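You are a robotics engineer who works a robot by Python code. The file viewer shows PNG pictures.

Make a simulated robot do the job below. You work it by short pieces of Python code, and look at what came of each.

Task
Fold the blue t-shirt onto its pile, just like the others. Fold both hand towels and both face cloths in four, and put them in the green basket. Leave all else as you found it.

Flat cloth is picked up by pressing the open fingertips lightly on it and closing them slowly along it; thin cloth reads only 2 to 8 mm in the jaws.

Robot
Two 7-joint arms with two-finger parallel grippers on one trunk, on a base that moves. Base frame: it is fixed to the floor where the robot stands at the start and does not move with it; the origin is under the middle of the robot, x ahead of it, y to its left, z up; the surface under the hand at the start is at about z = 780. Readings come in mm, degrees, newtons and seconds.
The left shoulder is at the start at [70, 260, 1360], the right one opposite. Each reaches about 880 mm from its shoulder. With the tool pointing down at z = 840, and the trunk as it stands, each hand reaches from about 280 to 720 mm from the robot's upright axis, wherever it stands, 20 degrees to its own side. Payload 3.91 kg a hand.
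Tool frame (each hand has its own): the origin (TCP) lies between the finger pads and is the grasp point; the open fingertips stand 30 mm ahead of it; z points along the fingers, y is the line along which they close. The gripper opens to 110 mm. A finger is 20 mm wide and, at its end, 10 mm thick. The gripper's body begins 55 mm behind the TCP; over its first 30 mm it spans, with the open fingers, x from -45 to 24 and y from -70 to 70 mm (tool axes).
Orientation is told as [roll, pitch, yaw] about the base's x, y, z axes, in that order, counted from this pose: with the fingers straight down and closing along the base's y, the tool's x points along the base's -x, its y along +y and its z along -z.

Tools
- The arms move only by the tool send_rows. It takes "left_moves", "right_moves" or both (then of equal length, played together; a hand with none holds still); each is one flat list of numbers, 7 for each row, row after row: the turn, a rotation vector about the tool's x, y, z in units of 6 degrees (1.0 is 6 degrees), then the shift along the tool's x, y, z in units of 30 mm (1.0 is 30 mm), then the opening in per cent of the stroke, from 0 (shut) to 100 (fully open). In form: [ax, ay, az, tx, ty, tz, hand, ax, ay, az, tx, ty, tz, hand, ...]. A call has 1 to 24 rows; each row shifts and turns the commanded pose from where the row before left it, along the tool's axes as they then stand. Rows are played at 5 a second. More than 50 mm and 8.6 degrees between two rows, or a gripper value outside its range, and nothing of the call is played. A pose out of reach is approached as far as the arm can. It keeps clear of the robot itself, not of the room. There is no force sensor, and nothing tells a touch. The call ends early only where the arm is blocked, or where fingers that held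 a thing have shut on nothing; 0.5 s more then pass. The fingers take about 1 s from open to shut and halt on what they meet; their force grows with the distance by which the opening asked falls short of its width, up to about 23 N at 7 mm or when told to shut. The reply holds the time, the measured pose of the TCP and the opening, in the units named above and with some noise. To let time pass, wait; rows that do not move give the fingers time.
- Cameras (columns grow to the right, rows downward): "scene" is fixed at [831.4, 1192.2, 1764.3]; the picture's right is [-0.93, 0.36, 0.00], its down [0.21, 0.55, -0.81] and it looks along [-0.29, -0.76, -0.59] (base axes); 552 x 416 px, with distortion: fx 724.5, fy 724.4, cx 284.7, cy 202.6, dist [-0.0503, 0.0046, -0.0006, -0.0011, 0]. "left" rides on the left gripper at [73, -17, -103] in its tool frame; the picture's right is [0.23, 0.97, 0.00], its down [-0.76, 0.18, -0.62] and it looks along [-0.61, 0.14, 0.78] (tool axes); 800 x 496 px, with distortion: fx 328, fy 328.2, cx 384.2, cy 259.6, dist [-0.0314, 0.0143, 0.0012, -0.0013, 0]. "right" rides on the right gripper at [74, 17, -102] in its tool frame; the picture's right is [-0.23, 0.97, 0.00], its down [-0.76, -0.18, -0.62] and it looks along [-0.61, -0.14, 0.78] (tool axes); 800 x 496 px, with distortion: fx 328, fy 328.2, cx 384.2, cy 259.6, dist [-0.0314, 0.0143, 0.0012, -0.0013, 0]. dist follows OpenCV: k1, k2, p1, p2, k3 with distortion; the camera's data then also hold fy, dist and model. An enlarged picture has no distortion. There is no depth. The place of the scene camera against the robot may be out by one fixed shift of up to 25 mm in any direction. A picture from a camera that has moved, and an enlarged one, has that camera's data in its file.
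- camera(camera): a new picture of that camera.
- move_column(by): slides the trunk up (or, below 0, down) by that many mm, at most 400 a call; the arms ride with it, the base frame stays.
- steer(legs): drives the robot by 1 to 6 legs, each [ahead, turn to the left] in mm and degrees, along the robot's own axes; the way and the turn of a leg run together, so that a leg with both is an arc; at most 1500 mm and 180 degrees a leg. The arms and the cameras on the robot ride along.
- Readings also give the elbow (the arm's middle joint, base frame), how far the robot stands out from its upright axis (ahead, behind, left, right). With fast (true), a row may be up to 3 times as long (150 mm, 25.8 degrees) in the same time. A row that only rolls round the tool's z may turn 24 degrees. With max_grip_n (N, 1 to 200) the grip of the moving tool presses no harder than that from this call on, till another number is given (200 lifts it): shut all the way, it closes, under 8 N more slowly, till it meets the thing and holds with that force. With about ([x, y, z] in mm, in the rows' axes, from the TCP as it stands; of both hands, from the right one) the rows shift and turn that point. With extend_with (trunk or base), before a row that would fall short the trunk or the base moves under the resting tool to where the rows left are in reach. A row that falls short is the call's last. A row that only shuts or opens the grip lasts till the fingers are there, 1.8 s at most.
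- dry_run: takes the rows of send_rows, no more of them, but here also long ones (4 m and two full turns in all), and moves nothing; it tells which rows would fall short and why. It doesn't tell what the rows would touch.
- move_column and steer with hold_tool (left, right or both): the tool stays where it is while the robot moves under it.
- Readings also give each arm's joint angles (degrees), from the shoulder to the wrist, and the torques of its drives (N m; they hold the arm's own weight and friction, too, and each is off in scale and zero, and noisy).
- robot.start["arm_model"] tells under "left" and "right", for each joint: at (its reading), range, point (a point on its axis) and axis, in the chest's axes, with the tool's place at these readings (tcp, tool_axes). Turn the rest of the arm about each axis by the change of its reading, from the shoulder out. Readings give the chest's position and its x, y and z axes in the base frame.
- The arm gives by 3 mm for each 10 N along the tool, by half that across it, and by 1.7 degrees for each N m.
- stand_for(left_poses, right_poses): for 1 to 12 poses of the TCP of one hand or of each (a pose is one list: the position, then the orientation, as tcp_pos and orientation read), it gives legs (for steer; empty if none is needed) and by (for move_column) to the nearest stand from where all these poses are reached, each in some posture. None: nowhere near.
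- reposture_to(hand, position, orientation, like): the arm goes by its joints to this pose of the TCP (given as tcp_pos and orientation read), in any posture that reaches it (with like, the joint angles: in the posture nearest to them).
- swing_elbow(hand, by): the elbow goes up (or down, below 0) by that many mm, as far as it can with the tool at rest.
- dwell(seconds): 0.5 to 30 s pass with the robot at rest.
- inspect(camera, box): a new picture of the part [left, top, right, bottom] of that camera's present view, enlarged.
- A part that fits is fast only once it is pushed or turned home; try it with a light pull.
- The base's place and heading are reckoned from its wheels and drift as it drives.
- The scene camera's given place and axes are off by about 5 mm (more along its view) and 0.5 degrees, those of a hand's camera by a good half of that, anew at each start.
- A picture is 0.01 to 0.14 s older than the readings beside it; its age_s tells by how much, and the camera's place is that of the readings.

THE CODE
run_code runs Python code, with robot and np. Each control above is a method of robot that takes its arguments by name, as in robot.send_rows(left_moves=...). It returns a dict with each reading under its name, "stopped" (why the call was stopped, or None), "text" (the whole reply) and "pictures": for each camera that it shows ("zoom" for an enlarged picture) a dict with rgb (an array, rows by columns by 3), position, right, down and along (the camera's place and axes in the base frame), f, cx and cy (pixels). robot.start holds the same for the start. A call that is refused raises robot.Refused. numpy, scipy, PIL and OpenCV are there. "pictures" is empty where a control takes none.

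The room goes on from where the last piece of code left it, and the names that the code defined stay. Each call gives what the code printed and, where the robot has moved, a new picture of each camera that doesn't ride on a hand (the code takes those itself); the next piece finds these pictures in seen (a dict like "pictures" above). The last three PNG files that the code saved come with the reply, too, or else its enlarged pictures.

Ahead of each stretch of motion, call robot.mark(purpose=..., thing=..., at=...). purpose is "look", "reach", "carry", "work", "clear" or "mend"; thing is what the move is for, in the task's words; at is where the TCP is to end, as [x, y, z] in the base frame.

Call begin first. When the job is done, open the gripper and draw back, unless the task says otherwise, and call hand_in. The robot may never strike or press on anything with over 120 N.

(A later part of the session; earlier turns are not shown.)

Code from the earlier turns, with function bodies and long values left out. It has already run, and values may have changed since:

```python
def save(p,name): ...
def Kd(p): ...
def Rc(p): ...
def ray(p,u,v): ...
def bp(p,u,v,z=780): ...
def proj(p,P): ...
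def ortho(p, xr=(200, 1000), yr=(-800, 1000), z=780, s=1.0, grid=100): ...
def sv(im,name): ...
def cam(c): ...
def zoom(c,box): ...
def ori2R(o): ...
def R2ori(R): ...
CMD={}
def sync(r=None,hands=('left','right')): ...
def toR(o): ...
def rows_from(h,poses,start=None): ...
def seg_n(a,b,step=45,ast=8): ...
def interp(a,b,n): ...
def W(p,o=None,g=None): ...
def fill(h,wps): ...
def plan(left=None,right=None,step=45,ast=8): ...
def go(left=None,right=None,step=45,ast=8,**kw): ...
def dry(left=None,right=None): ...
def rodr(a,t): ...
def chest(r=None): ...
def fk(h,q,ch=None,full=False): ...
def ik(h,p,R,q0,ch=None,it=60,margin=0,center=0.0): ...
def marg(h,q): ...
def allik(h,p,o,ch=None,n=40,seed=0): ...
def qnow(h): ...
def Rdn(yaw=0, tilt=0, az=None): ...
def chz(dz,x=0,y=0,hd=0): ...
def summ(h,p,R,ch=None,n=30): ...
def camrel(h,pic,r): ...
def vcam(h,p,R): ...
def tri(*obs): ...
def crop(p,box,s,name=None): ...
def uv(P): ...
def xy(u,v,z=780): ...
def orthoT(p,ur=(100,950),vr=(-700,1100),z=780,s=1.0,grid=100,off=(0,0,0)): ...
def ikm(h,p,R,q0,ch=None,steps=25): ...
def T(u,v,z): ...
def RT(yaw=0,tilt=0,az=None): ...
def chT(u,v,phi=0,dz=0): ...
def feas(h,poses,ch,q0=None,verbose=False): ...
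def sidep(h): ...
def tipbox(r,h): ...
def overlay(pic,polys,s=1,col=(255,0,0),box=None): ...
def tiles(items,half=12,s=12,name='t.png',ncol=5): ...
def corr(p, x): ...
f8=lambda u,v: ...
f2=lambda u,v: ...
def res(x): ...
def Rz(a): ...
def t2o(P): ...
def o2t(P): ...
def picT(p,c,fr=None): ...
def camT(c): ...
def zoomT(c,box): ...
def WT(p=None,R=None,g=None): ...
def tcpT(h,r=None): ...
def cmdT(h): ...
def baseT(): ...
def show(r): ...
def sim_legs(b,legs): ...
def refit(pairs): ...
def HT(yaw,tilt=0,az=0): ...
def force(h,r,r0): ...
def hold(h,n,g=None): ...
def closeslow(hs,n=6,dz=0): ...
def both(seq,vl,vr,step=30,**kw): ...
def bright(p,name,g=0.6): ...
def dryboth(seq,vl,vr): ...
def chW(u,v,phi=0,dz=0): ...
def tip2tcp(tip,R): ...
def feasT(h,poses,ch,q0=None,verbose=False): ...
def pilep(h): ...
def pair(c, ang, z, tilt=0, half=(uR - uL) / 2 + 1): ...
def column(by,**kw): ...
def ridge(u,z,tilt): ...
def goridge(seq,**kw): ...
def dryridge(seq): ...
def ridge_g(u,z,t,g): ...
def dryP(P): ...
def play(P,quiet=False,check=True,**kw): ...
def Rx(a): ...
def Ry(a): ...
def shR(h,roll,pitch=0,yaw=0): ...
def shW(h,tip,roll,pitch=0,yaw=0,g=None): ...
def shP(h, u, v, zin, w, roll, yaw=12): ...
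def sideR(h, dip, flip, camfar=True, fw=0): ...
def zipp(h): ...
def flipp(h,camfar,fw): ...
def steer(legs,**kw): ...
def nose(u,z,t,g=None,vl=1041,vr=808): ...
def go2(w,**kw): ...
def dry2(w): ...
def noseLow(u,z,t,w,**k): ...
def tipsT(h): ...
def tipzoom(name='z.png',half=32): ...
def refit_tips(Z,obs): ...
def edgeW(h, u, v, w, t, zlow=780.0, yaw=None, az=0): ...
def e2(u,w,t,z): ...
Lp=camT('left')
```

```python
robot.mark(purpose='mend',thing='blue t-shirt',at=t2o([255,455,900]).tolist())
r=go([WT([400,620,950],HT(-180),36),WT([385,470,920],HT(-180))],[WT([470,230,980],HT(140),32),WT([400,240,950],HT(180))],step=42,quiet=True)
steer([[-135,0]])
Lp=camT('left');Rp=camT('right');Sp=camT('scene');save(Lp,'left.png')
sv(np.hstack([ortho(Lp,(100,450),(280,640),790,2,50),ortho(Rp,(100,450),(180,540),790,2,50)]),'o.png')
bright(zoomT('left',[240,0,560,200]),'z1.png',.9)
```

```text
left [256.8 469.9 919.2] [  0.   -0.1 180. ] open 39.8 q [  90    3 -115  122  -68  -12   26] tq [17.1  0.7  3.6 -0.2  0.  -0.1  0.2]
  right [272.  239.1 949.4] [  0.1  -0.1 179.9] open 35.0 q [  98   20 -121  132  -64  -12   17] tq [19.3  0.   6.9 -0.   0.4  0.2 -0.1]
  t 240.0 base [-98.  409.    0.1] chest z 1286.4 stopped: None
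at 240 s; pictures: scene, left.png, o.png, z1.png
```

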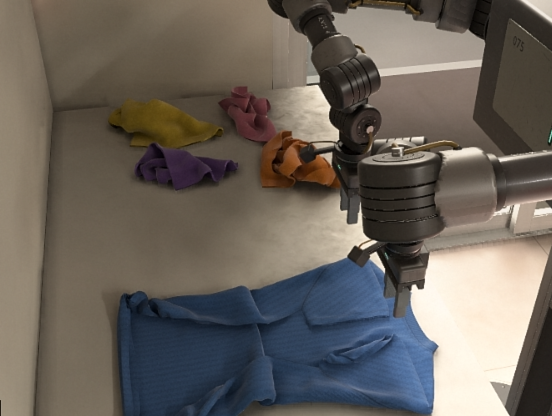

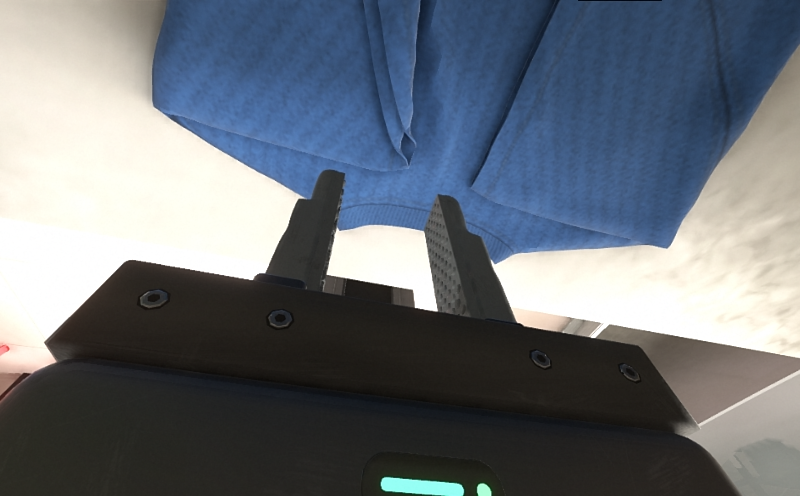

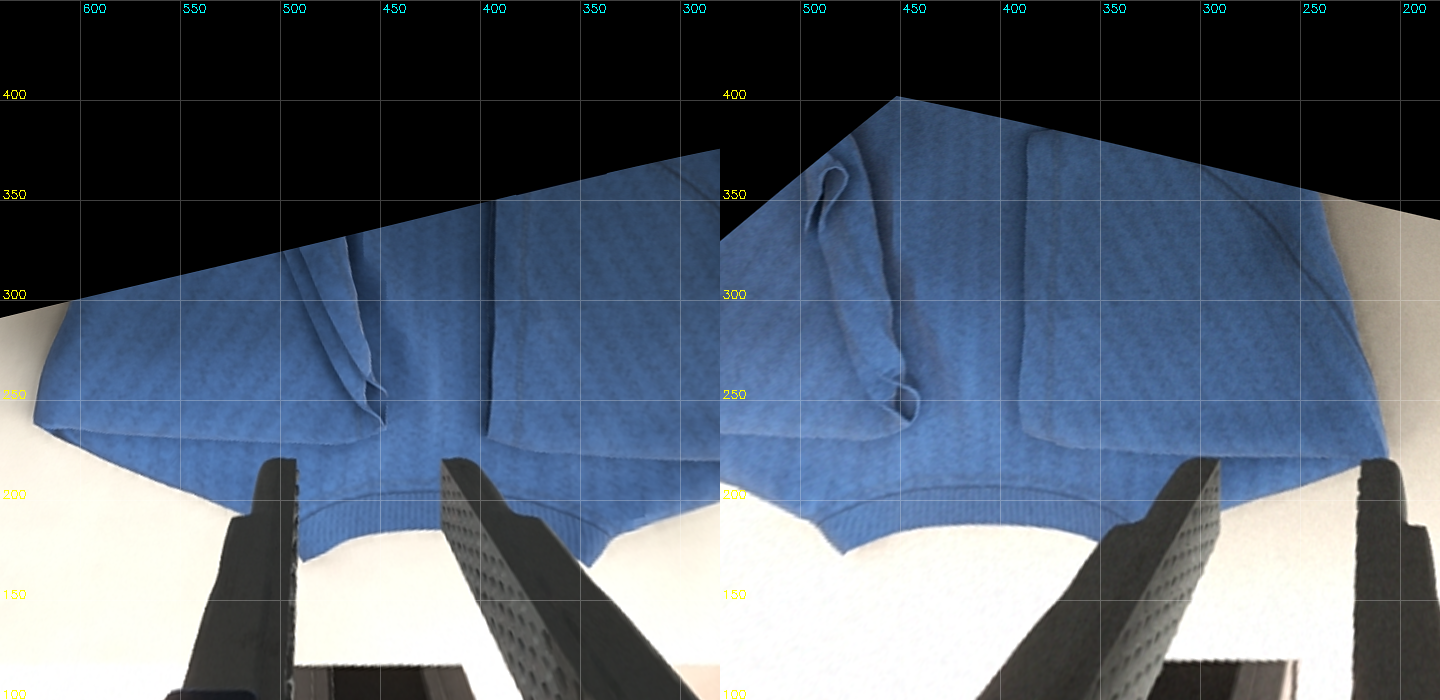

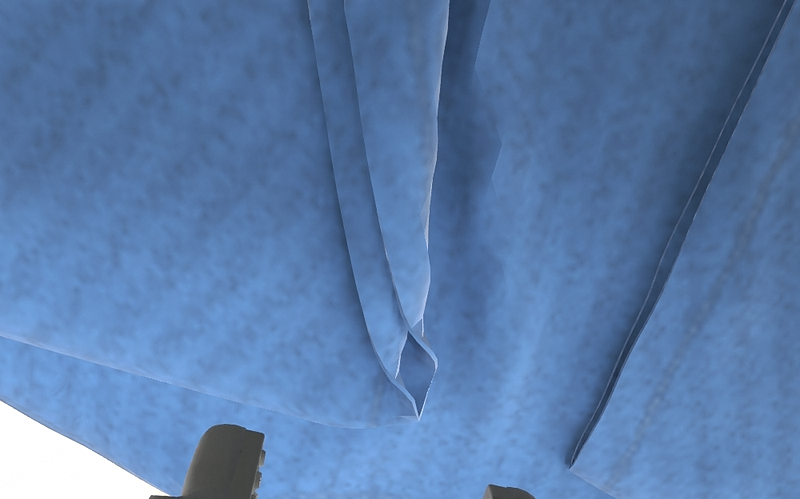

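```python
def sl(v,w,z,t=4): return edgeW('left',250,v,w,t,z,yaw=-180,az=90)
robot.mark(purpose='mend',thing='blue t-shirt',at=t2o([250,460,816]).tolist())
r=go([sl(441,38,820),sl(441,38,790),sl(441,38,784)],step=[35,15,6],quiet=True)
r=go([sl(443,30,784),sl(445,22,784),sl(447,14,784.5),sl(449,7,785),sl(451,0,785.5),sl(451,0,785.5)],step=30,quiet=True)
r=go([WT([252,465,850],HT(-180))],step=15)
Lp=camT('left');save(Lp,'left.png');bright(zoomT('scene',[290,280,450,400]),'z3.png',.9)
```

```text
left [249.9 465.  851.3] [   0.     0.4 -179.9] open 2.7 q [  82    2 -120  113  -65  -19   20] tq [16.8 -1.5  3.4  0.3 -0.1 -0.1  0.2]
  right [269.7 239.6 950.4] [  0.1   0.  179.9] open 35.0 q [  98   20 -121  132  -64  -12   17] tq [18.8 -1.1  6.5 -0.   0.1  0.1  0. ]
  t 245.1 base [-98.2 409.    0.1] chest z 1286.5 stopped: None
at 245 s; pictures: scene, left.png, z3.png
```

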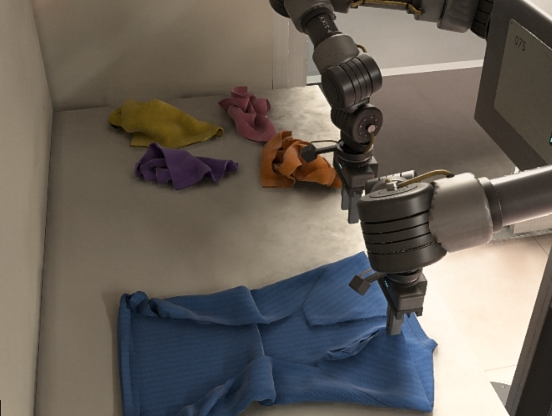

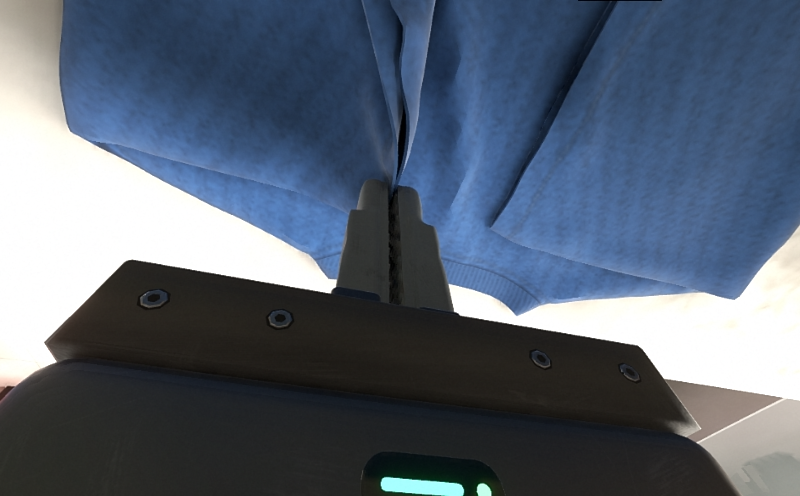

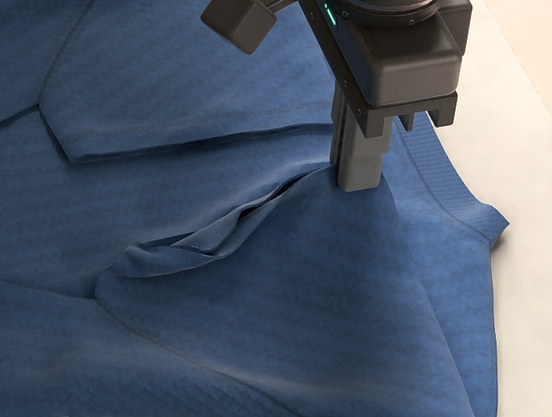

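```python
def tipW(tip,R,g=None): return WT(tip2tcp(tip,R),R,g)
def sr(v,w,z,t=6): return edgeW('right',243,v,w,t,z,yaw=180,az=-90)
robot.mark(purpose='mend',thing='blue t-shirt',at=t2o([243,382,815]).tolist())
r=go([tipW([270,540,900],HT(-180,15,-90)),tipW([290,620,925],HT(-180,30,-90))],[sr(360,32,880),sr(397,32,815)],step=35,quiet=True)
r=go(None,[sr(397,32,788),sr(397,32,781.5)],step=[14,4])
bright(zoomT('right',[250,80,530,260]),'z1.png',.9)
r=go(None,[sr(396,25,781.7),sr(395,18,782),sr(394,11,782.7),sr(393,5,783.5),sr(391,0,784.5),sr(391,0,784.5)],step=30,quiet=True)
r=go(None,[tipW([245,388,815],HT(180))],step=15)
Rp=camT('right');save(Rp,'right.png');bright(zoomT('scene',[270,240,470,390]),'z3.png',.9)
```

```text
left [287.9 634.9 951.9] [  30.2    0.3 -179.8] open 2.7 q [  87   57 -112  128  -43   -4  -27] tq [13.6  1.6  3.9  0.9  1.  -0.1  0.2]
  right [240.9 384.7 815. ] [  6.1   0.1 180. ] open 32.0 q [  78   -8 -124  102  -67  -16   21] tq [17.9 -2.4  6.6  0.8  0.   0.1 -0.1]
  t 249.7 base [-98.2 409.    0.1] chest z 1287.2 stopped: None
  err right [-2.3  0.9  0.5]
  left [287.9 634.4 952.1] [  30.2    0.3 -179.8] open 2.7 q [  87   57 -112  128  -43   -4  -27] tq [14.2  0.6  3.8  0.8  0.8 -0.1  0.3]
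  right [243.5 387.9 846.7] [  0.1  -0.1 180. ] open 5.4 q [  81   -4 -120  109  -65  -17   21] tq [18.6 -1.7  7.1  0.8  0.1  0.2 -0. ]
  t 252.7 base [-98.2 409.    0.1] chest z 1287.2 stopped: None
at 253 s; pictures: scene, z1.png, right.png, z3.png
```

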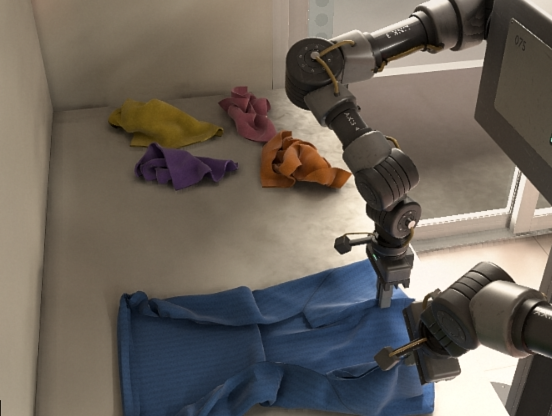

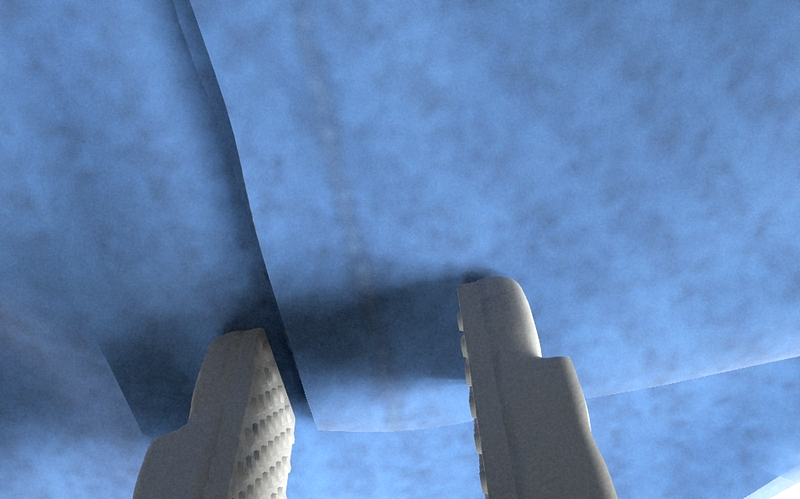

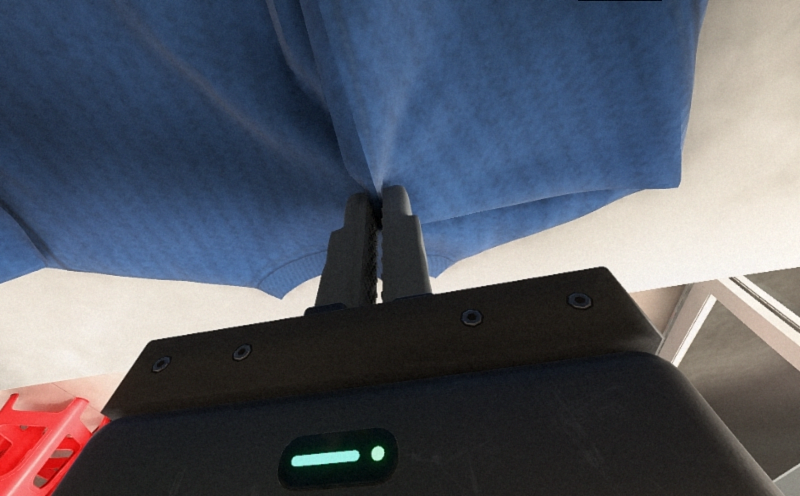

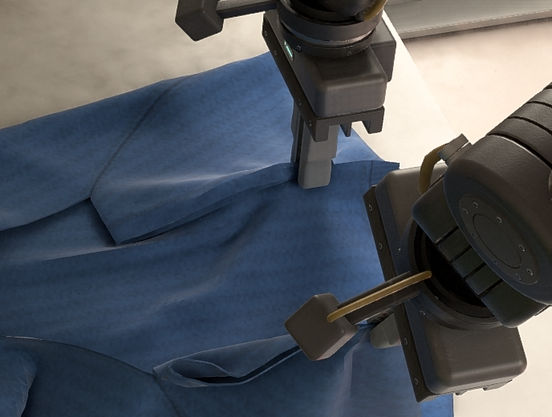

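```python
r=play({'right':hold('right',1,8.5)+[[CMD['right'][0],CMD['right'][1],8.5]]})
Rp=camT('right');save(Rp,'right0.png')
r=play({'right':hold('right',1,0)})
Rp=camT('right');save(Rp,'right.png');bright(zoomT('scene',[270,240,470,390]),'z3.png',.9)
```

```text
left [287.9 634.7 952.1] [  30.2    0.3 -179.8] open 2.7 q [  87   57 -112  128  -43   -4  -27] tq [13.7  1.1  3.9  0.6  1.  -0.1  0.2]
  right [242.2 388.5 846.3] [ -0.2   0.5 179.9] open 9.2 q [  81   -4 -120  109  -65  -18   22] tq [17.7 -1.1  7.3  1.   0.2  0.  -0.1]
  t 253.9 base [-98.2 409.    0.1] chest z 1287.2 stopped: None
  err right [-2.7  0.9  1.3]
  left [287.9 634.7 952. ] [  30.2    0.3 -179.8] open 2.7 q [  87   57 -112  128  -43   -4  -27] tq [14.   0.8  3.5  0.6  1.  -0.1  0.2]
  right [242.5 388.6 846. ] [ -0.2   0.4 179.9] open 4.8 q [  81   -4 -120  109  -65  -18   22] tq [18.5 -2.2  6.9  0.9  0.1  0.2  0.1]
  t 255.0 base [-98.2 409.    0.1] chest z 1287.2 stopped: None
  err right [-2.4  1.   1. ]
at 255 s; pictures: scene, right0.png, right.png, z3.png
```

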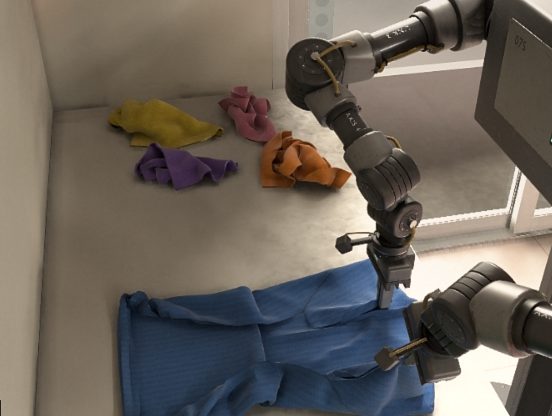

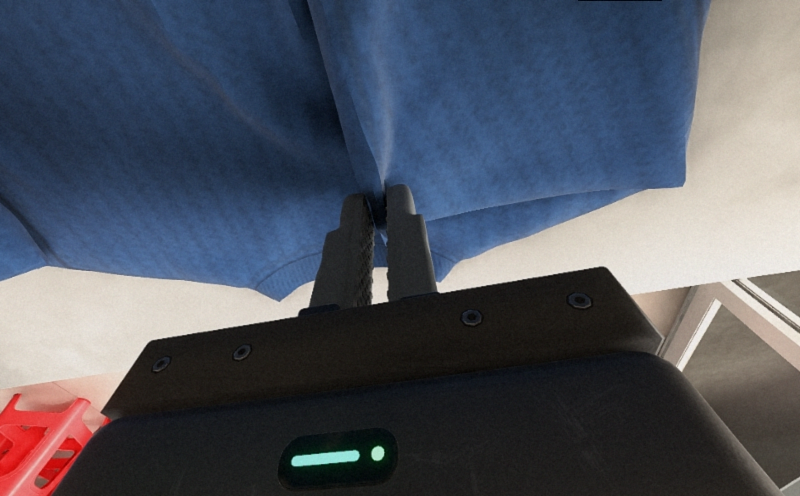

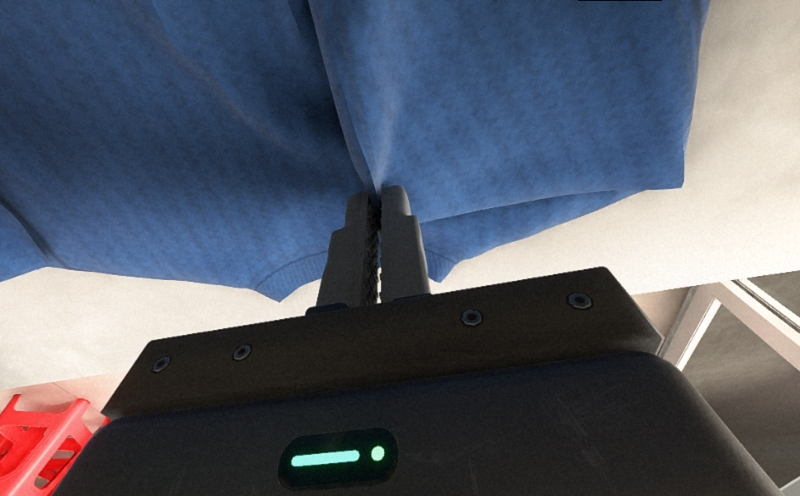

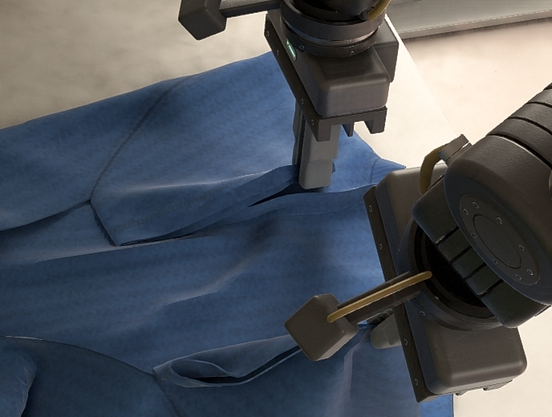

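```python
print('collar',bp(Rp,279,301,783),bp(Rp,441,283,783),'shoulder fold',bp(Rp,683,187,786))
robot.mark(purpose='mend',thing='blue t-shirt',at=t2o([336,482,826]).tolist())
r=go([tipW([290,650,925],HT(-180,35,-90))]*2,[tipW([285,440,835],HT(168,5,-100)),tipW([336,482,800],HT(152,12,-118))],step=[22,18])
Rp=camT('right');Sp=camT('scene');save(Rp,'right.png');sv(np.hstack([ortho(Sp,(100,800),(170,670),788,1.1,50),ortho(Rp,(100,800),(170,670),788,1.1,50)]),'o.png')
```

```text
collar [168.3 480.7 783. ] [159.3 363.6 783. ] shoulder fold [203.3 223.2 786. ]
  left [287.8 666.6 950.4] [  35.2    0.2 -179.8] open 2.7 q [  85   64 -112  124  -40    4  -36] tq [12.7  1.6  4.1  0.8  1.   0.   0.2]
  right [336.7 486.2 830.5] [ 11.7   0.1 152.3] open 4.8 q [  70  -24 -106   48  -84   -6   12] tq [19.6 -4.8  5.3  0.2 -0.2  0.2  0.1]
  t 258.0 base [-98.2 409.    0.1] chest z 1287.4 stopped: None
  err right [-2.4 -1.   1.2]
at 258 s; pictures: scene, right.png, o.png
```

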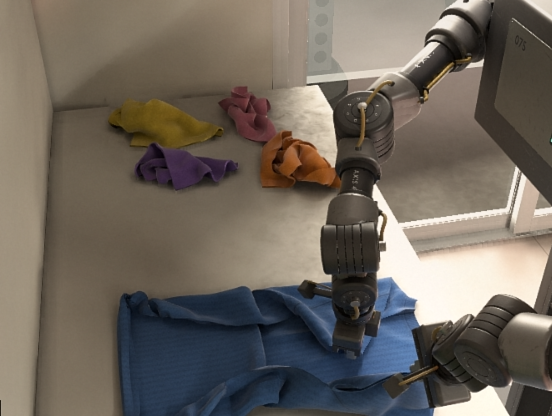

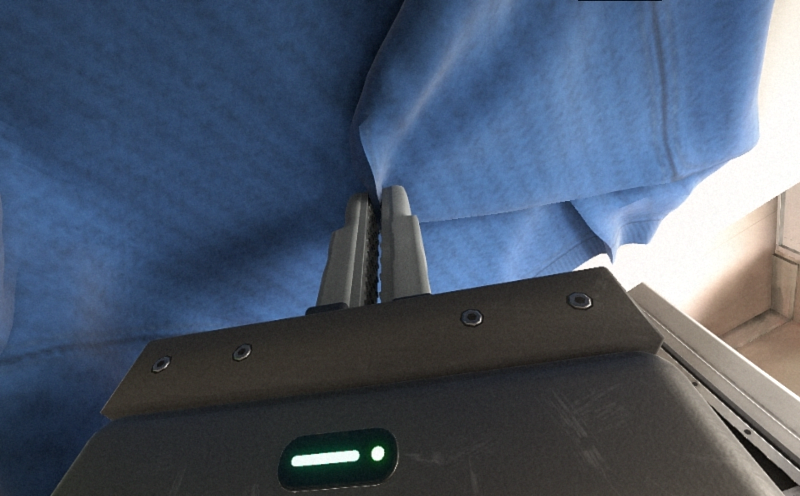

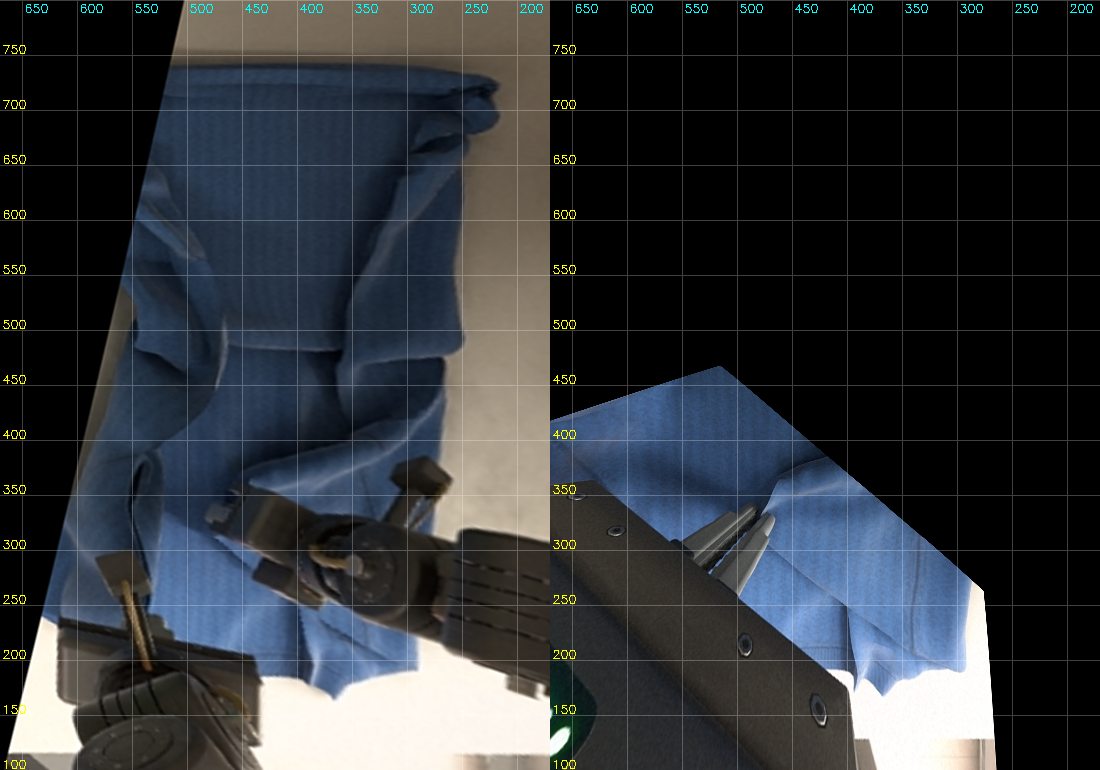

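```python
robot.mark(purpose='mend',thing='blue t-shirt',at=t2o([338,325,826]).tolist())
r=go(None,[tipW([340,494,793],HT(152,10,-118))],step=14,quiet=True)
r=go(None,[tipW([340,494,794],HT(152,10,-118),20),tipW([342,492,825],HT(152,8,-118),28),tipW([340,400,900],HT(140),32),tipW([330,150,940],HT(110),32)],step=[10,16,35,45],quiet=True)
r=go([tipW([330,520,945],HT(-170,20,-80)),tipW([350,400,880],HT(-158,0)),tipW([338,335,805],HT(-152,10,118))],step=28)
Lp=camT('left');Rp=camT('right');Sp=camT('scene');save(Lp,'left.png');sv(np.hstack([ortho(Sp,(100,800),(170,670),788,1.1,50),ortho(Rp,(100,800),(170,670),788,1.1,50)]),'o.png')
```

```text
Traceback (most recent call last):
  File "code97", line 3, in <module>
    r=go(None,[tipW([340,494,793],HT(152,10,-118))],step=14,quiet=True)
  File "code4", line 67, in go
    def go(left=None,right=None,step=45,ast=8,**kw): return play(plan(left,right,step,ast),**kw)
                                                            ~~~~^^^^^^^^^^^^^^^^^^^^^^^^^^^^^^^^
  File "code55", line 11, in play
    if not ok: raise RuntimeError('not played: '+t)
               ^^^^^^^^^^^^^^^^^^^^^^^^^^^^^^^^^^^^
RuntimeError: not played: right hand would fall short: row 1 (row 1: joint 2, 5 at its end (1 is at the shoulder); short by 15.0 mm and 2.0 degrees; the last pose is in reach with the trunk moved by -50.0 mm; with extend_with the robot looks for a place from which the rows are in reach)
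at 258 s; pictures: scene
```

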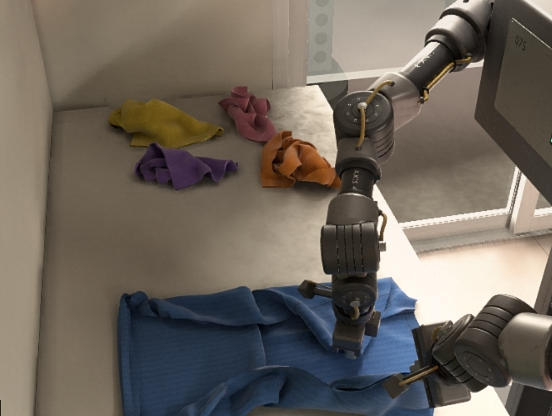

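```python
r=go(None,[tipW([340,494,793],HT(152))],step=14,quiet=True)
r=go(None,[tipW([340,494,794],HT(152),20),tipW([342,492,825],HT(152),28),tipW([340,400,900],HT(140),32),tipW([330,150,940],HT(110),32)],step=[10,16,35,45],quiet=True)
r=go([tipW([330,520,945],HT(-170,20,-80)),tipW([350,400,880],HT(-158,0)),tipW([338,335,805],HT(-152))],step=28)
Lp=camT('left');Rp=camT('right');Sp=camT('scene');save(Lp,'left.png');sv(np.hstack([ortho(Sp,(100,800),(170,670),788,1.1,50),ortho(Rp,(100,800),(170,670),788,1.1,50)]),'o.png')
```

```text
err right [-2.3  0.9  0.9]
  err right [-2.3 -0.1  1.5]
  left [337.1 335.4 836.4] [   0.1    0.2 -152. ] open 2.7 q [  80  -15 -118   75  -64   -4   30] tq [18.5 -2.2  3.7 -0.9  0.  -0.2  0.2]
  right [327.9 149.8 971.4] [ -0.1   0.1 110.1] open 34.3 q [  99   38 -115  124  -70   -5   63] tq [18.8 -0.2  6.7 -0.4  0.1  0.1 -0. ]
  t 268.2 base [-98.2 409.    0.1] chest z 1286.1 stopped: None
at 268 s; pictures: scene, left.png, o.png
```

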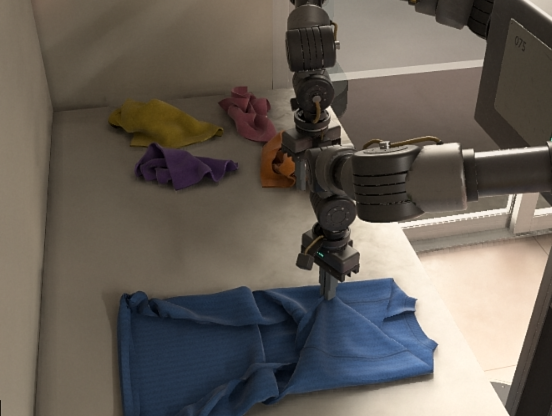

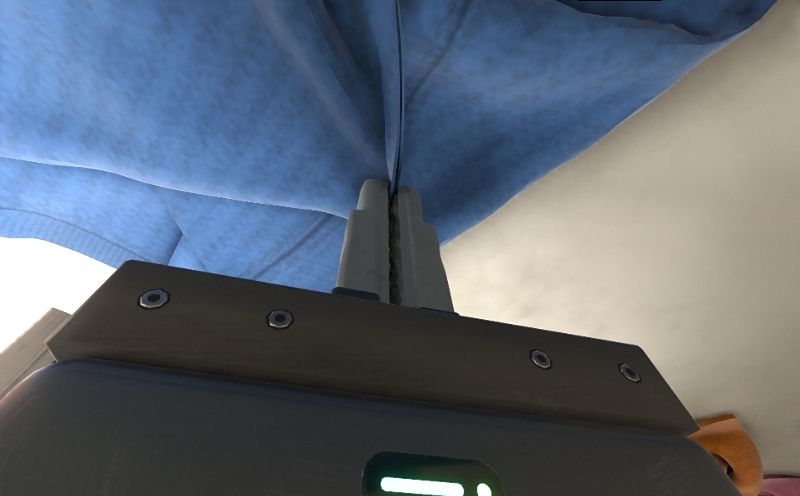

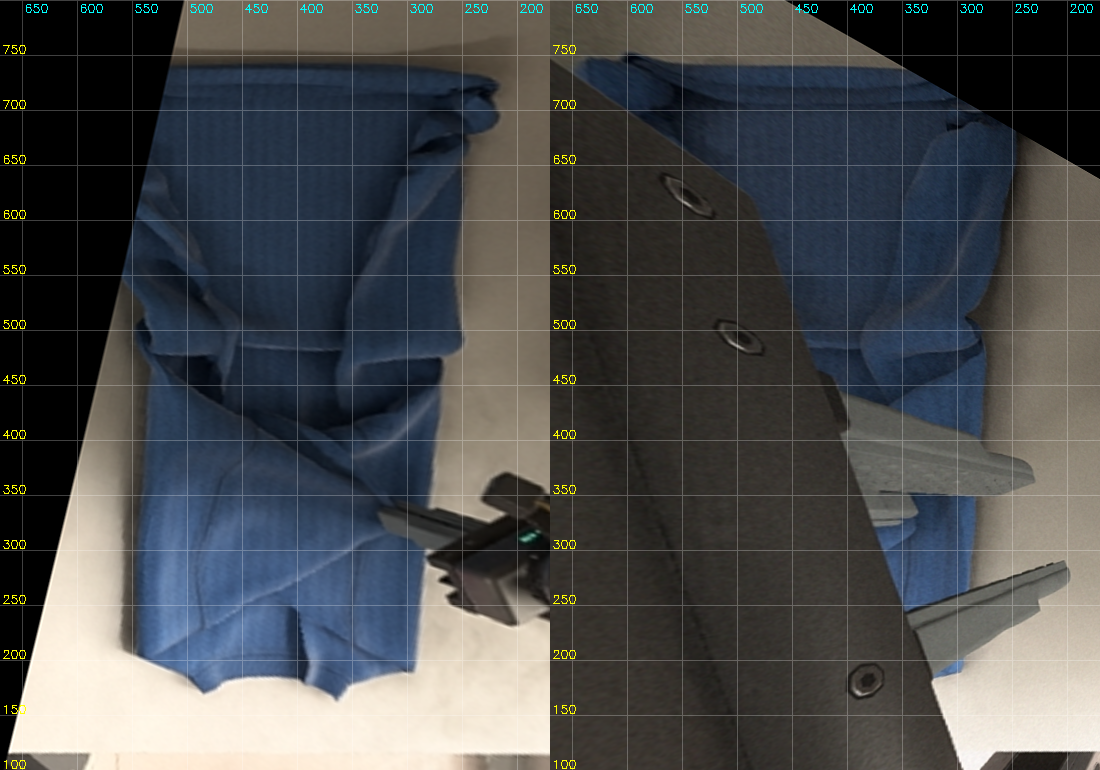

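```python
r=go([tipW([338,332,796],HT(-152)),tipW([338,332,797],HT(-152),20),tipW([338,334,828],HT(-152),28),tipW([300,470,870],HT(-110),20),tipW([262,527,830],HT(-90),12)],
     [tipW([330,150,940],HT(110)),tipW([330,150,940],HT(110)),tipW([330,150,935],HT(110)),tipW([290,200,890],HT(100),20),tipW([252,308,830],HT(90),12)],step=[10,10,16,35,30])
def pr(ul,vl,ur,vr,z,t=0): return tipW([ul,vl,z],HT(-90,t)),tipW([ur,vr,z],HT(90,t))
dry2([pr(262,527,252,308,783),pr(130,540,130,283,783)])
Lp=camT('left');Rp=camT('right');Sp=camT('scene');save(Lp,'left.png');save(Rp,'right.png')
```

```text
left [260.7 527.  861. ] [  0.3  -0.2 -90. ] open 15.0 q [  81   14 -116  119  -69  -22  103] tq [17.3 -0.3  3.5  0.8 -0.1 -0.2  0.2]
  right [250.3 308.1 861.8] [ 0.   0.1 90.1] open 13.6 q [  81   10 -116  119  -70  -22  107] tq [18.6 -0.7  6.5  0.7  0.1  0.2  0. ]
  t 272.9 base [-98.2 409.    0.1] chest z 1286.0 stopped: None
every row is in reach
at 273 s; pictures: scene, left.png, right.png
```

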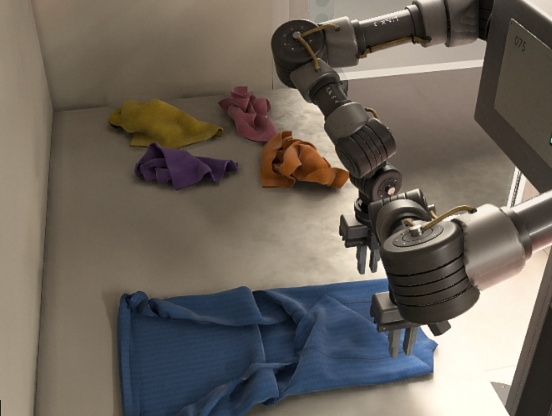

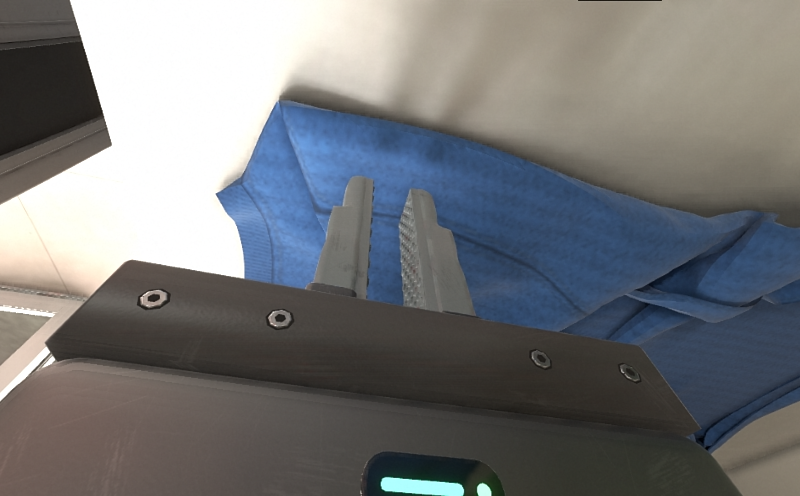

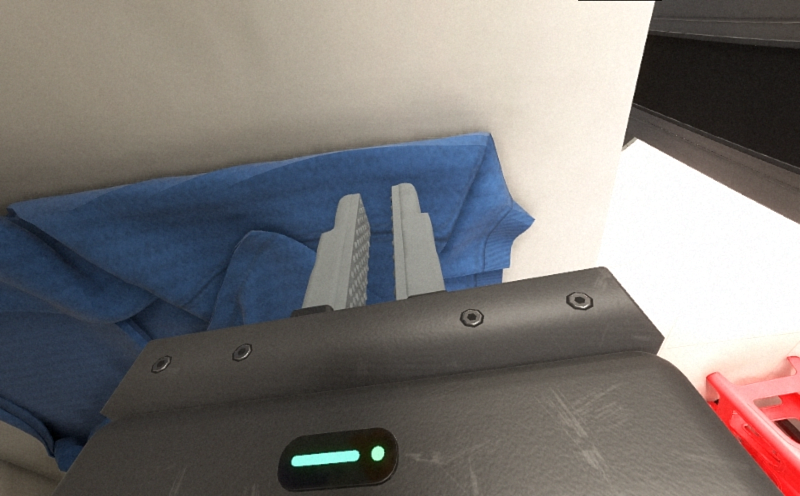

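```python
robot.mark(purpose='mend',thing='blue t-shirt',at=t2o([132,533,812]).tolist())
r=go2([pr(266,527,256,308,795),pr(266,527,256,308,781.5)],step=[18,7])
r=go2([pr(240,531,232,288,781.5),pr(134,532,130,284,781.5)],step=[12,16])
Lp=camT('left');Rp=camT('right');Sp=camT('scene');save(Lp,'left.png');save(Rp,'right.png');sv(ortho(Sp,(0,800),(170,670),788,1.1,50),'o.png')
```

```text
left [264.9 527.4 814.5] [  0.3  -0.1 -90.1] open 12.6 q [  75   14 -118  111  -66  -25   95] tq [15.4 -1.   2.5  0.7  0.  -0.2  0.3]
  right [254.  308.4 814.6] [-0.2  0.1 90.1] open 13.6 q [  75   10 -118  112  -66  -25  100] tq [17.  -0.5  5.3  1.2  0.2  0.2  0. ]
  t 274.2 base [-98.2 409.    0.1] chest z 1286.2 stopped: None
  err left [-1.   0.6  3. ]
  err right [-1.9  0.7  3.1]
  left [133.9 531.5 814.6] [  0.5  -0.2 -90.1] open 12.2 q [  70    4 -128  130  -72  -40  126] tq [11.5 -1.2  1.4  1.9  0.4 -0.1  0.2]
  right [128.3 284.6 814.7] [-0.2 -0.1 90.1] open 13.6 q [  68    3 -127  130  -75  -41  128] tq [13.7 -1.7  3.7  2.2  0.2  0.3  0. ]
  t 276.6 base [-98.2 409.    0.1] chest z 1286.6 stopped: None
  err left [-0.1 -0.4  3.1]
  err right [-1.6  0.8  3.2]
at 278 s; pictures: scene, left.png, right.png, o.png
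```

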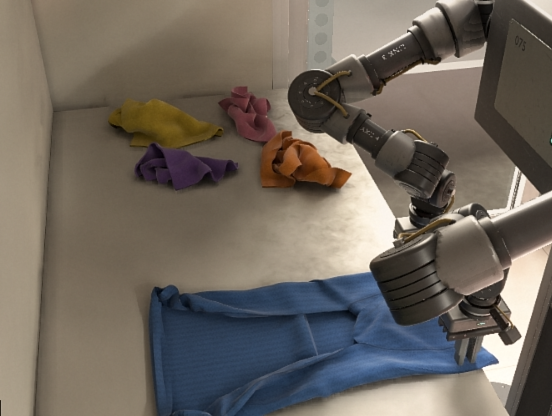

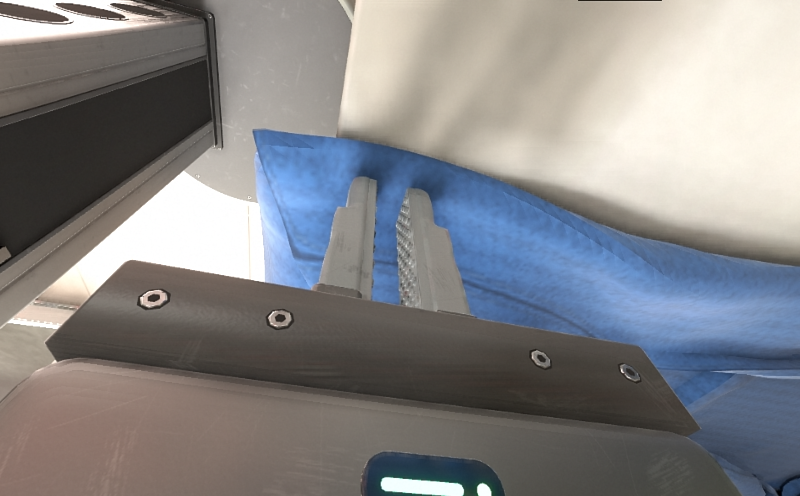

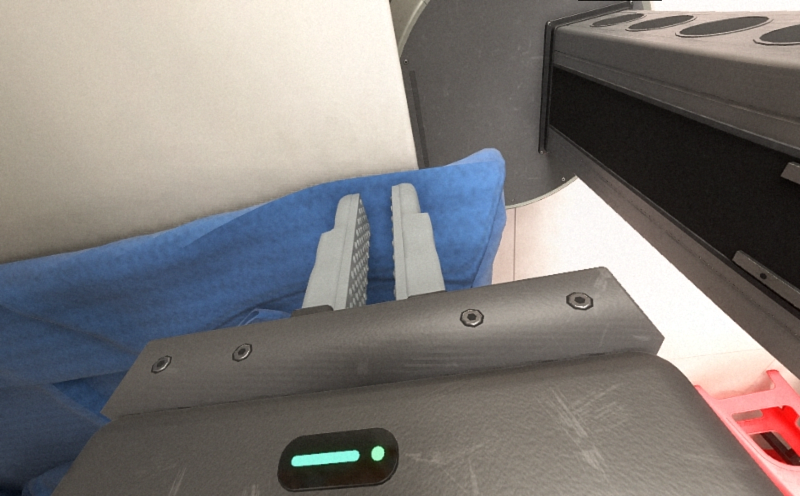

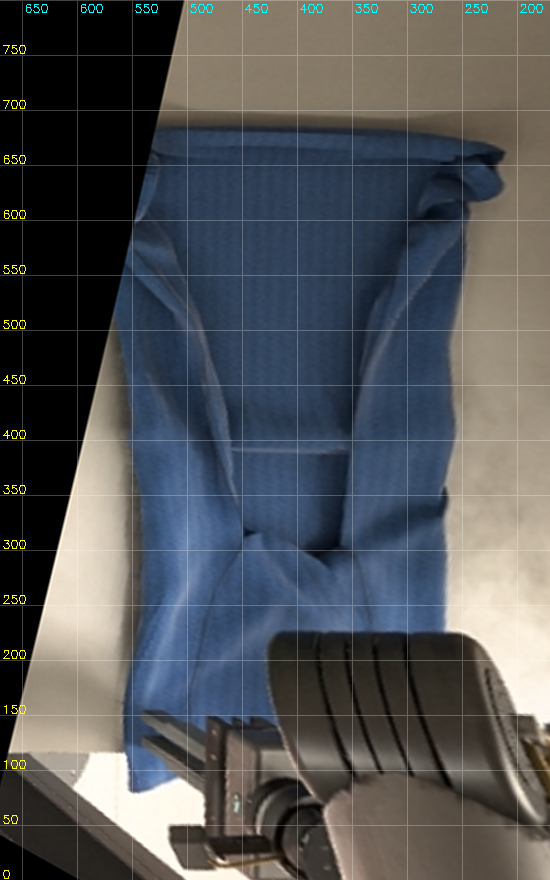

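```python
robot.mark(purpose='mend',thing='blue t-shirt',at=t2o([630,570,930]).tolist())
r=go2([pr(136,532,132,284,810),(tipW([480,590,910],HT(-90),36),tipW([480,235,910],HT(90),36))],step=[14,45],quiet=True)
steer([[150,0]])
Lp=camT('left');Rp=camT('right');Sp=camT('scene')
bright(zoomT('left',[250,0,620,230]),'z1.png',.8);bright(zoomT('right',[170,0,540,230]),'z2.png',.7)
sv(np.hstack([ortho(Lp,(400,780),(380,660),795,2,50),ortho(Rp,(400,780),(170,450),795,2,50)]),'o.png')
```

```text
err right [-2.2  0.5  1.3]
  left [622.4 589.2 941.6] [  0.2  -0.2 -90.1] open 39.1 q [  96   18 -119   83  -64    8   66] tq [21.4  0.   3.8 -2.5 -0.1 -0.2  0.2]
  right [622.5 235.2 942. ] [ 0.  0. 90.] open 39.4 q [  96   17 -119   83  -64    9   67] tq [24.6 -0.2  7.1 -1.8  0.1  0.1  0. ]
  t 284.1 base [ 48.9 408.6  -0. ] chest z 1282.1 stopped: None
at 284 s; pictures: scene, z1.png, z2.png, o.png
```

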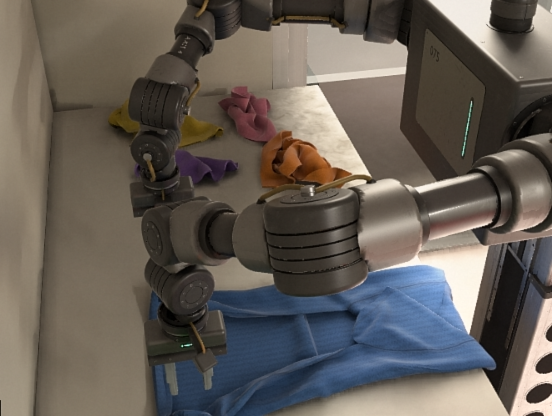

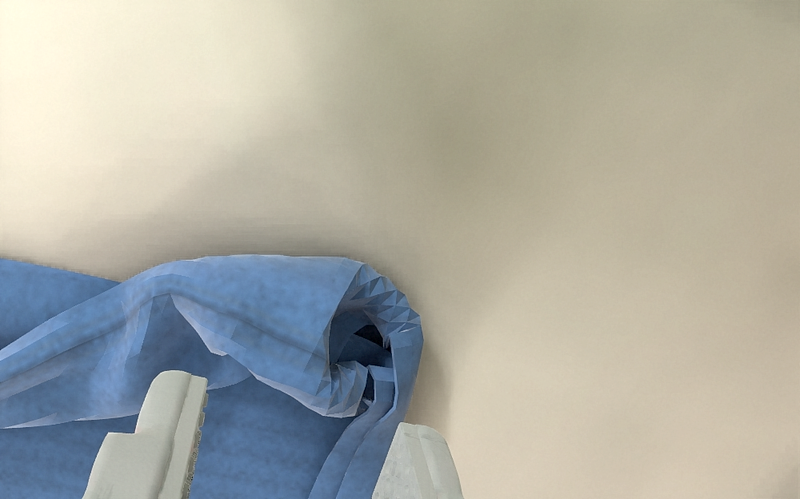

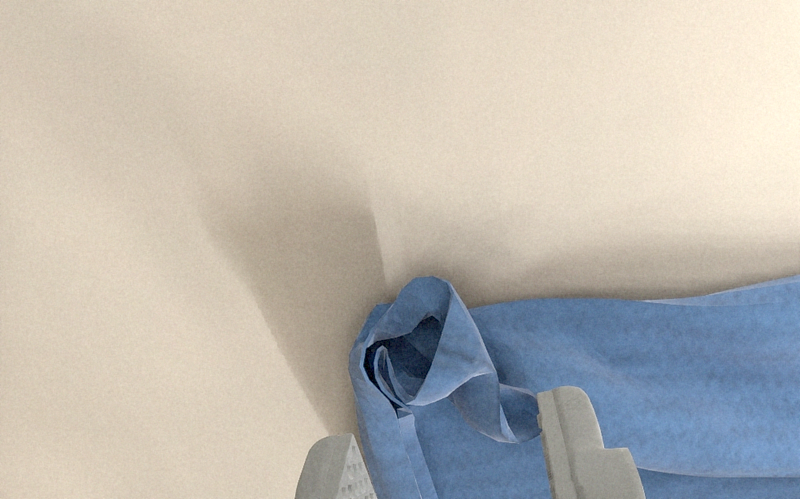

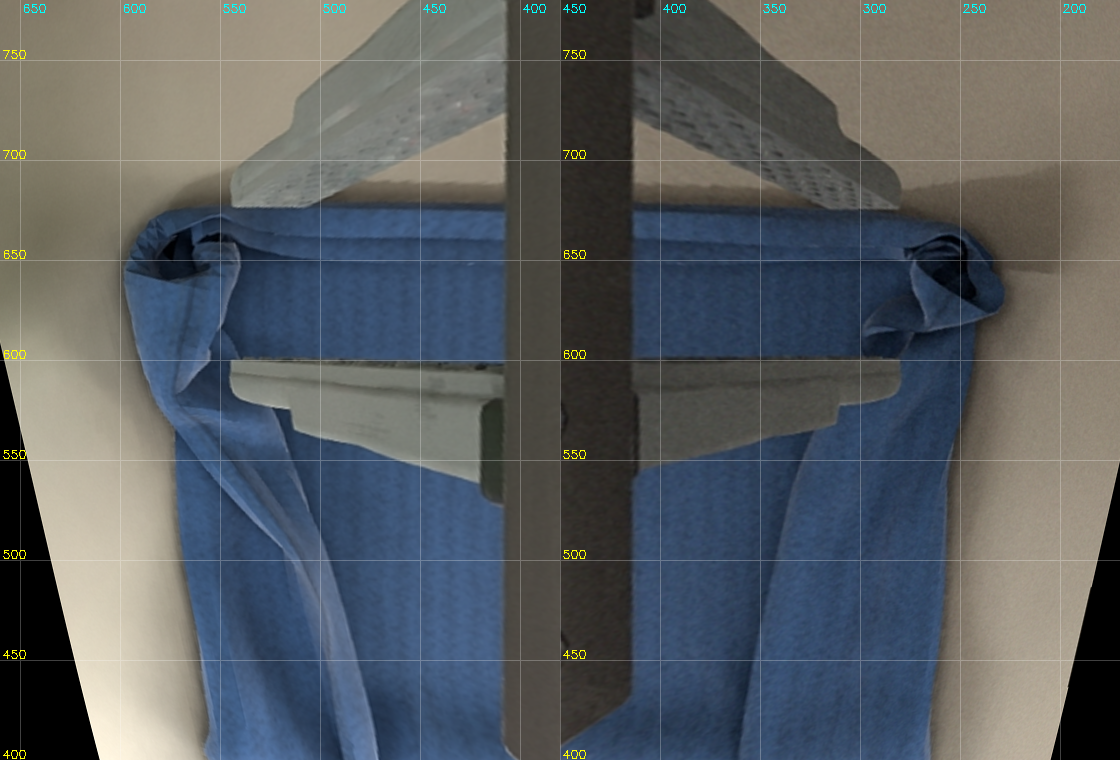

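```python
print(baseT(), tcpT('left'), tcpT('right'))
Lp=camT('left'); Rp=camT('right'); Sp=camT('scene')
save(Lp,'L.png'); save(Rp,'R.png'); save(Sp,'S.png')
```

```text
[ 48.9 408.6  -0. ] [622.4 589.2 941.6] [622.5 235.2 942. ]
at 284 s; pictures: L.png, R.png, S.png
```

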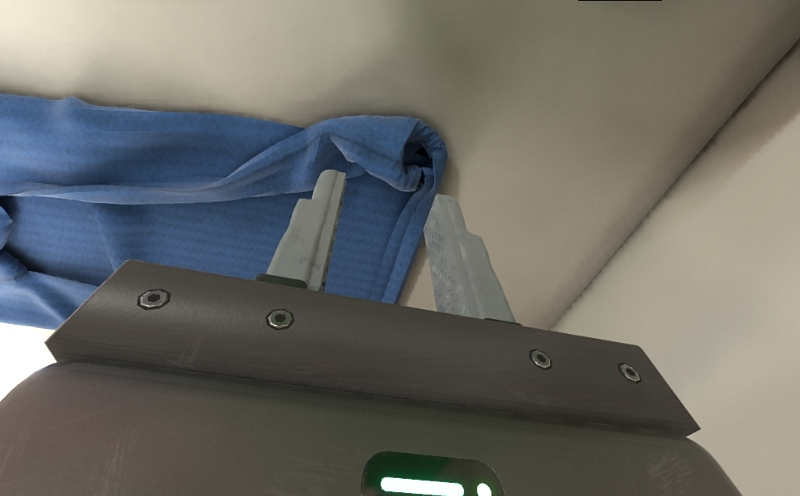

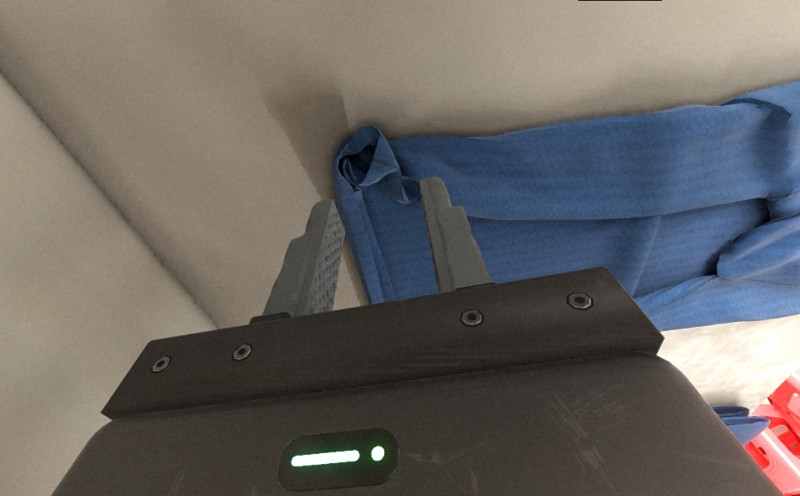

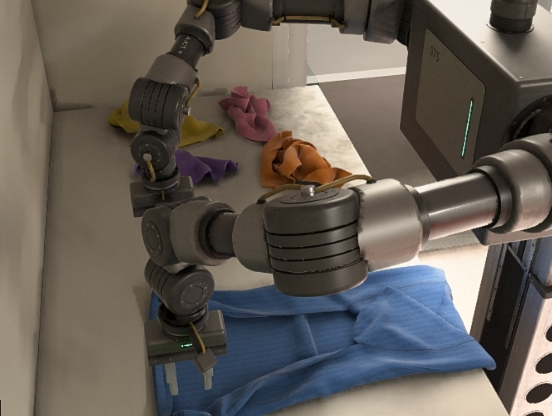

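```python
ZL=zoomT('left',[230,80,480,235]); ZR=zoomT('right',[290,95,540,250])
bright(ZL,'ZL.png',0.7); bright(ZR,'ZR.png',0.7)
print(ZL['rgb'].shape)
ZS=zoomT('scene',[120,240,520,416]); bright(ZS,'ZS.png',0.8)
```

```text
(499, 800, 3)
at 284 s; pictures: ZL.png, ZR.png, ZS.png
```

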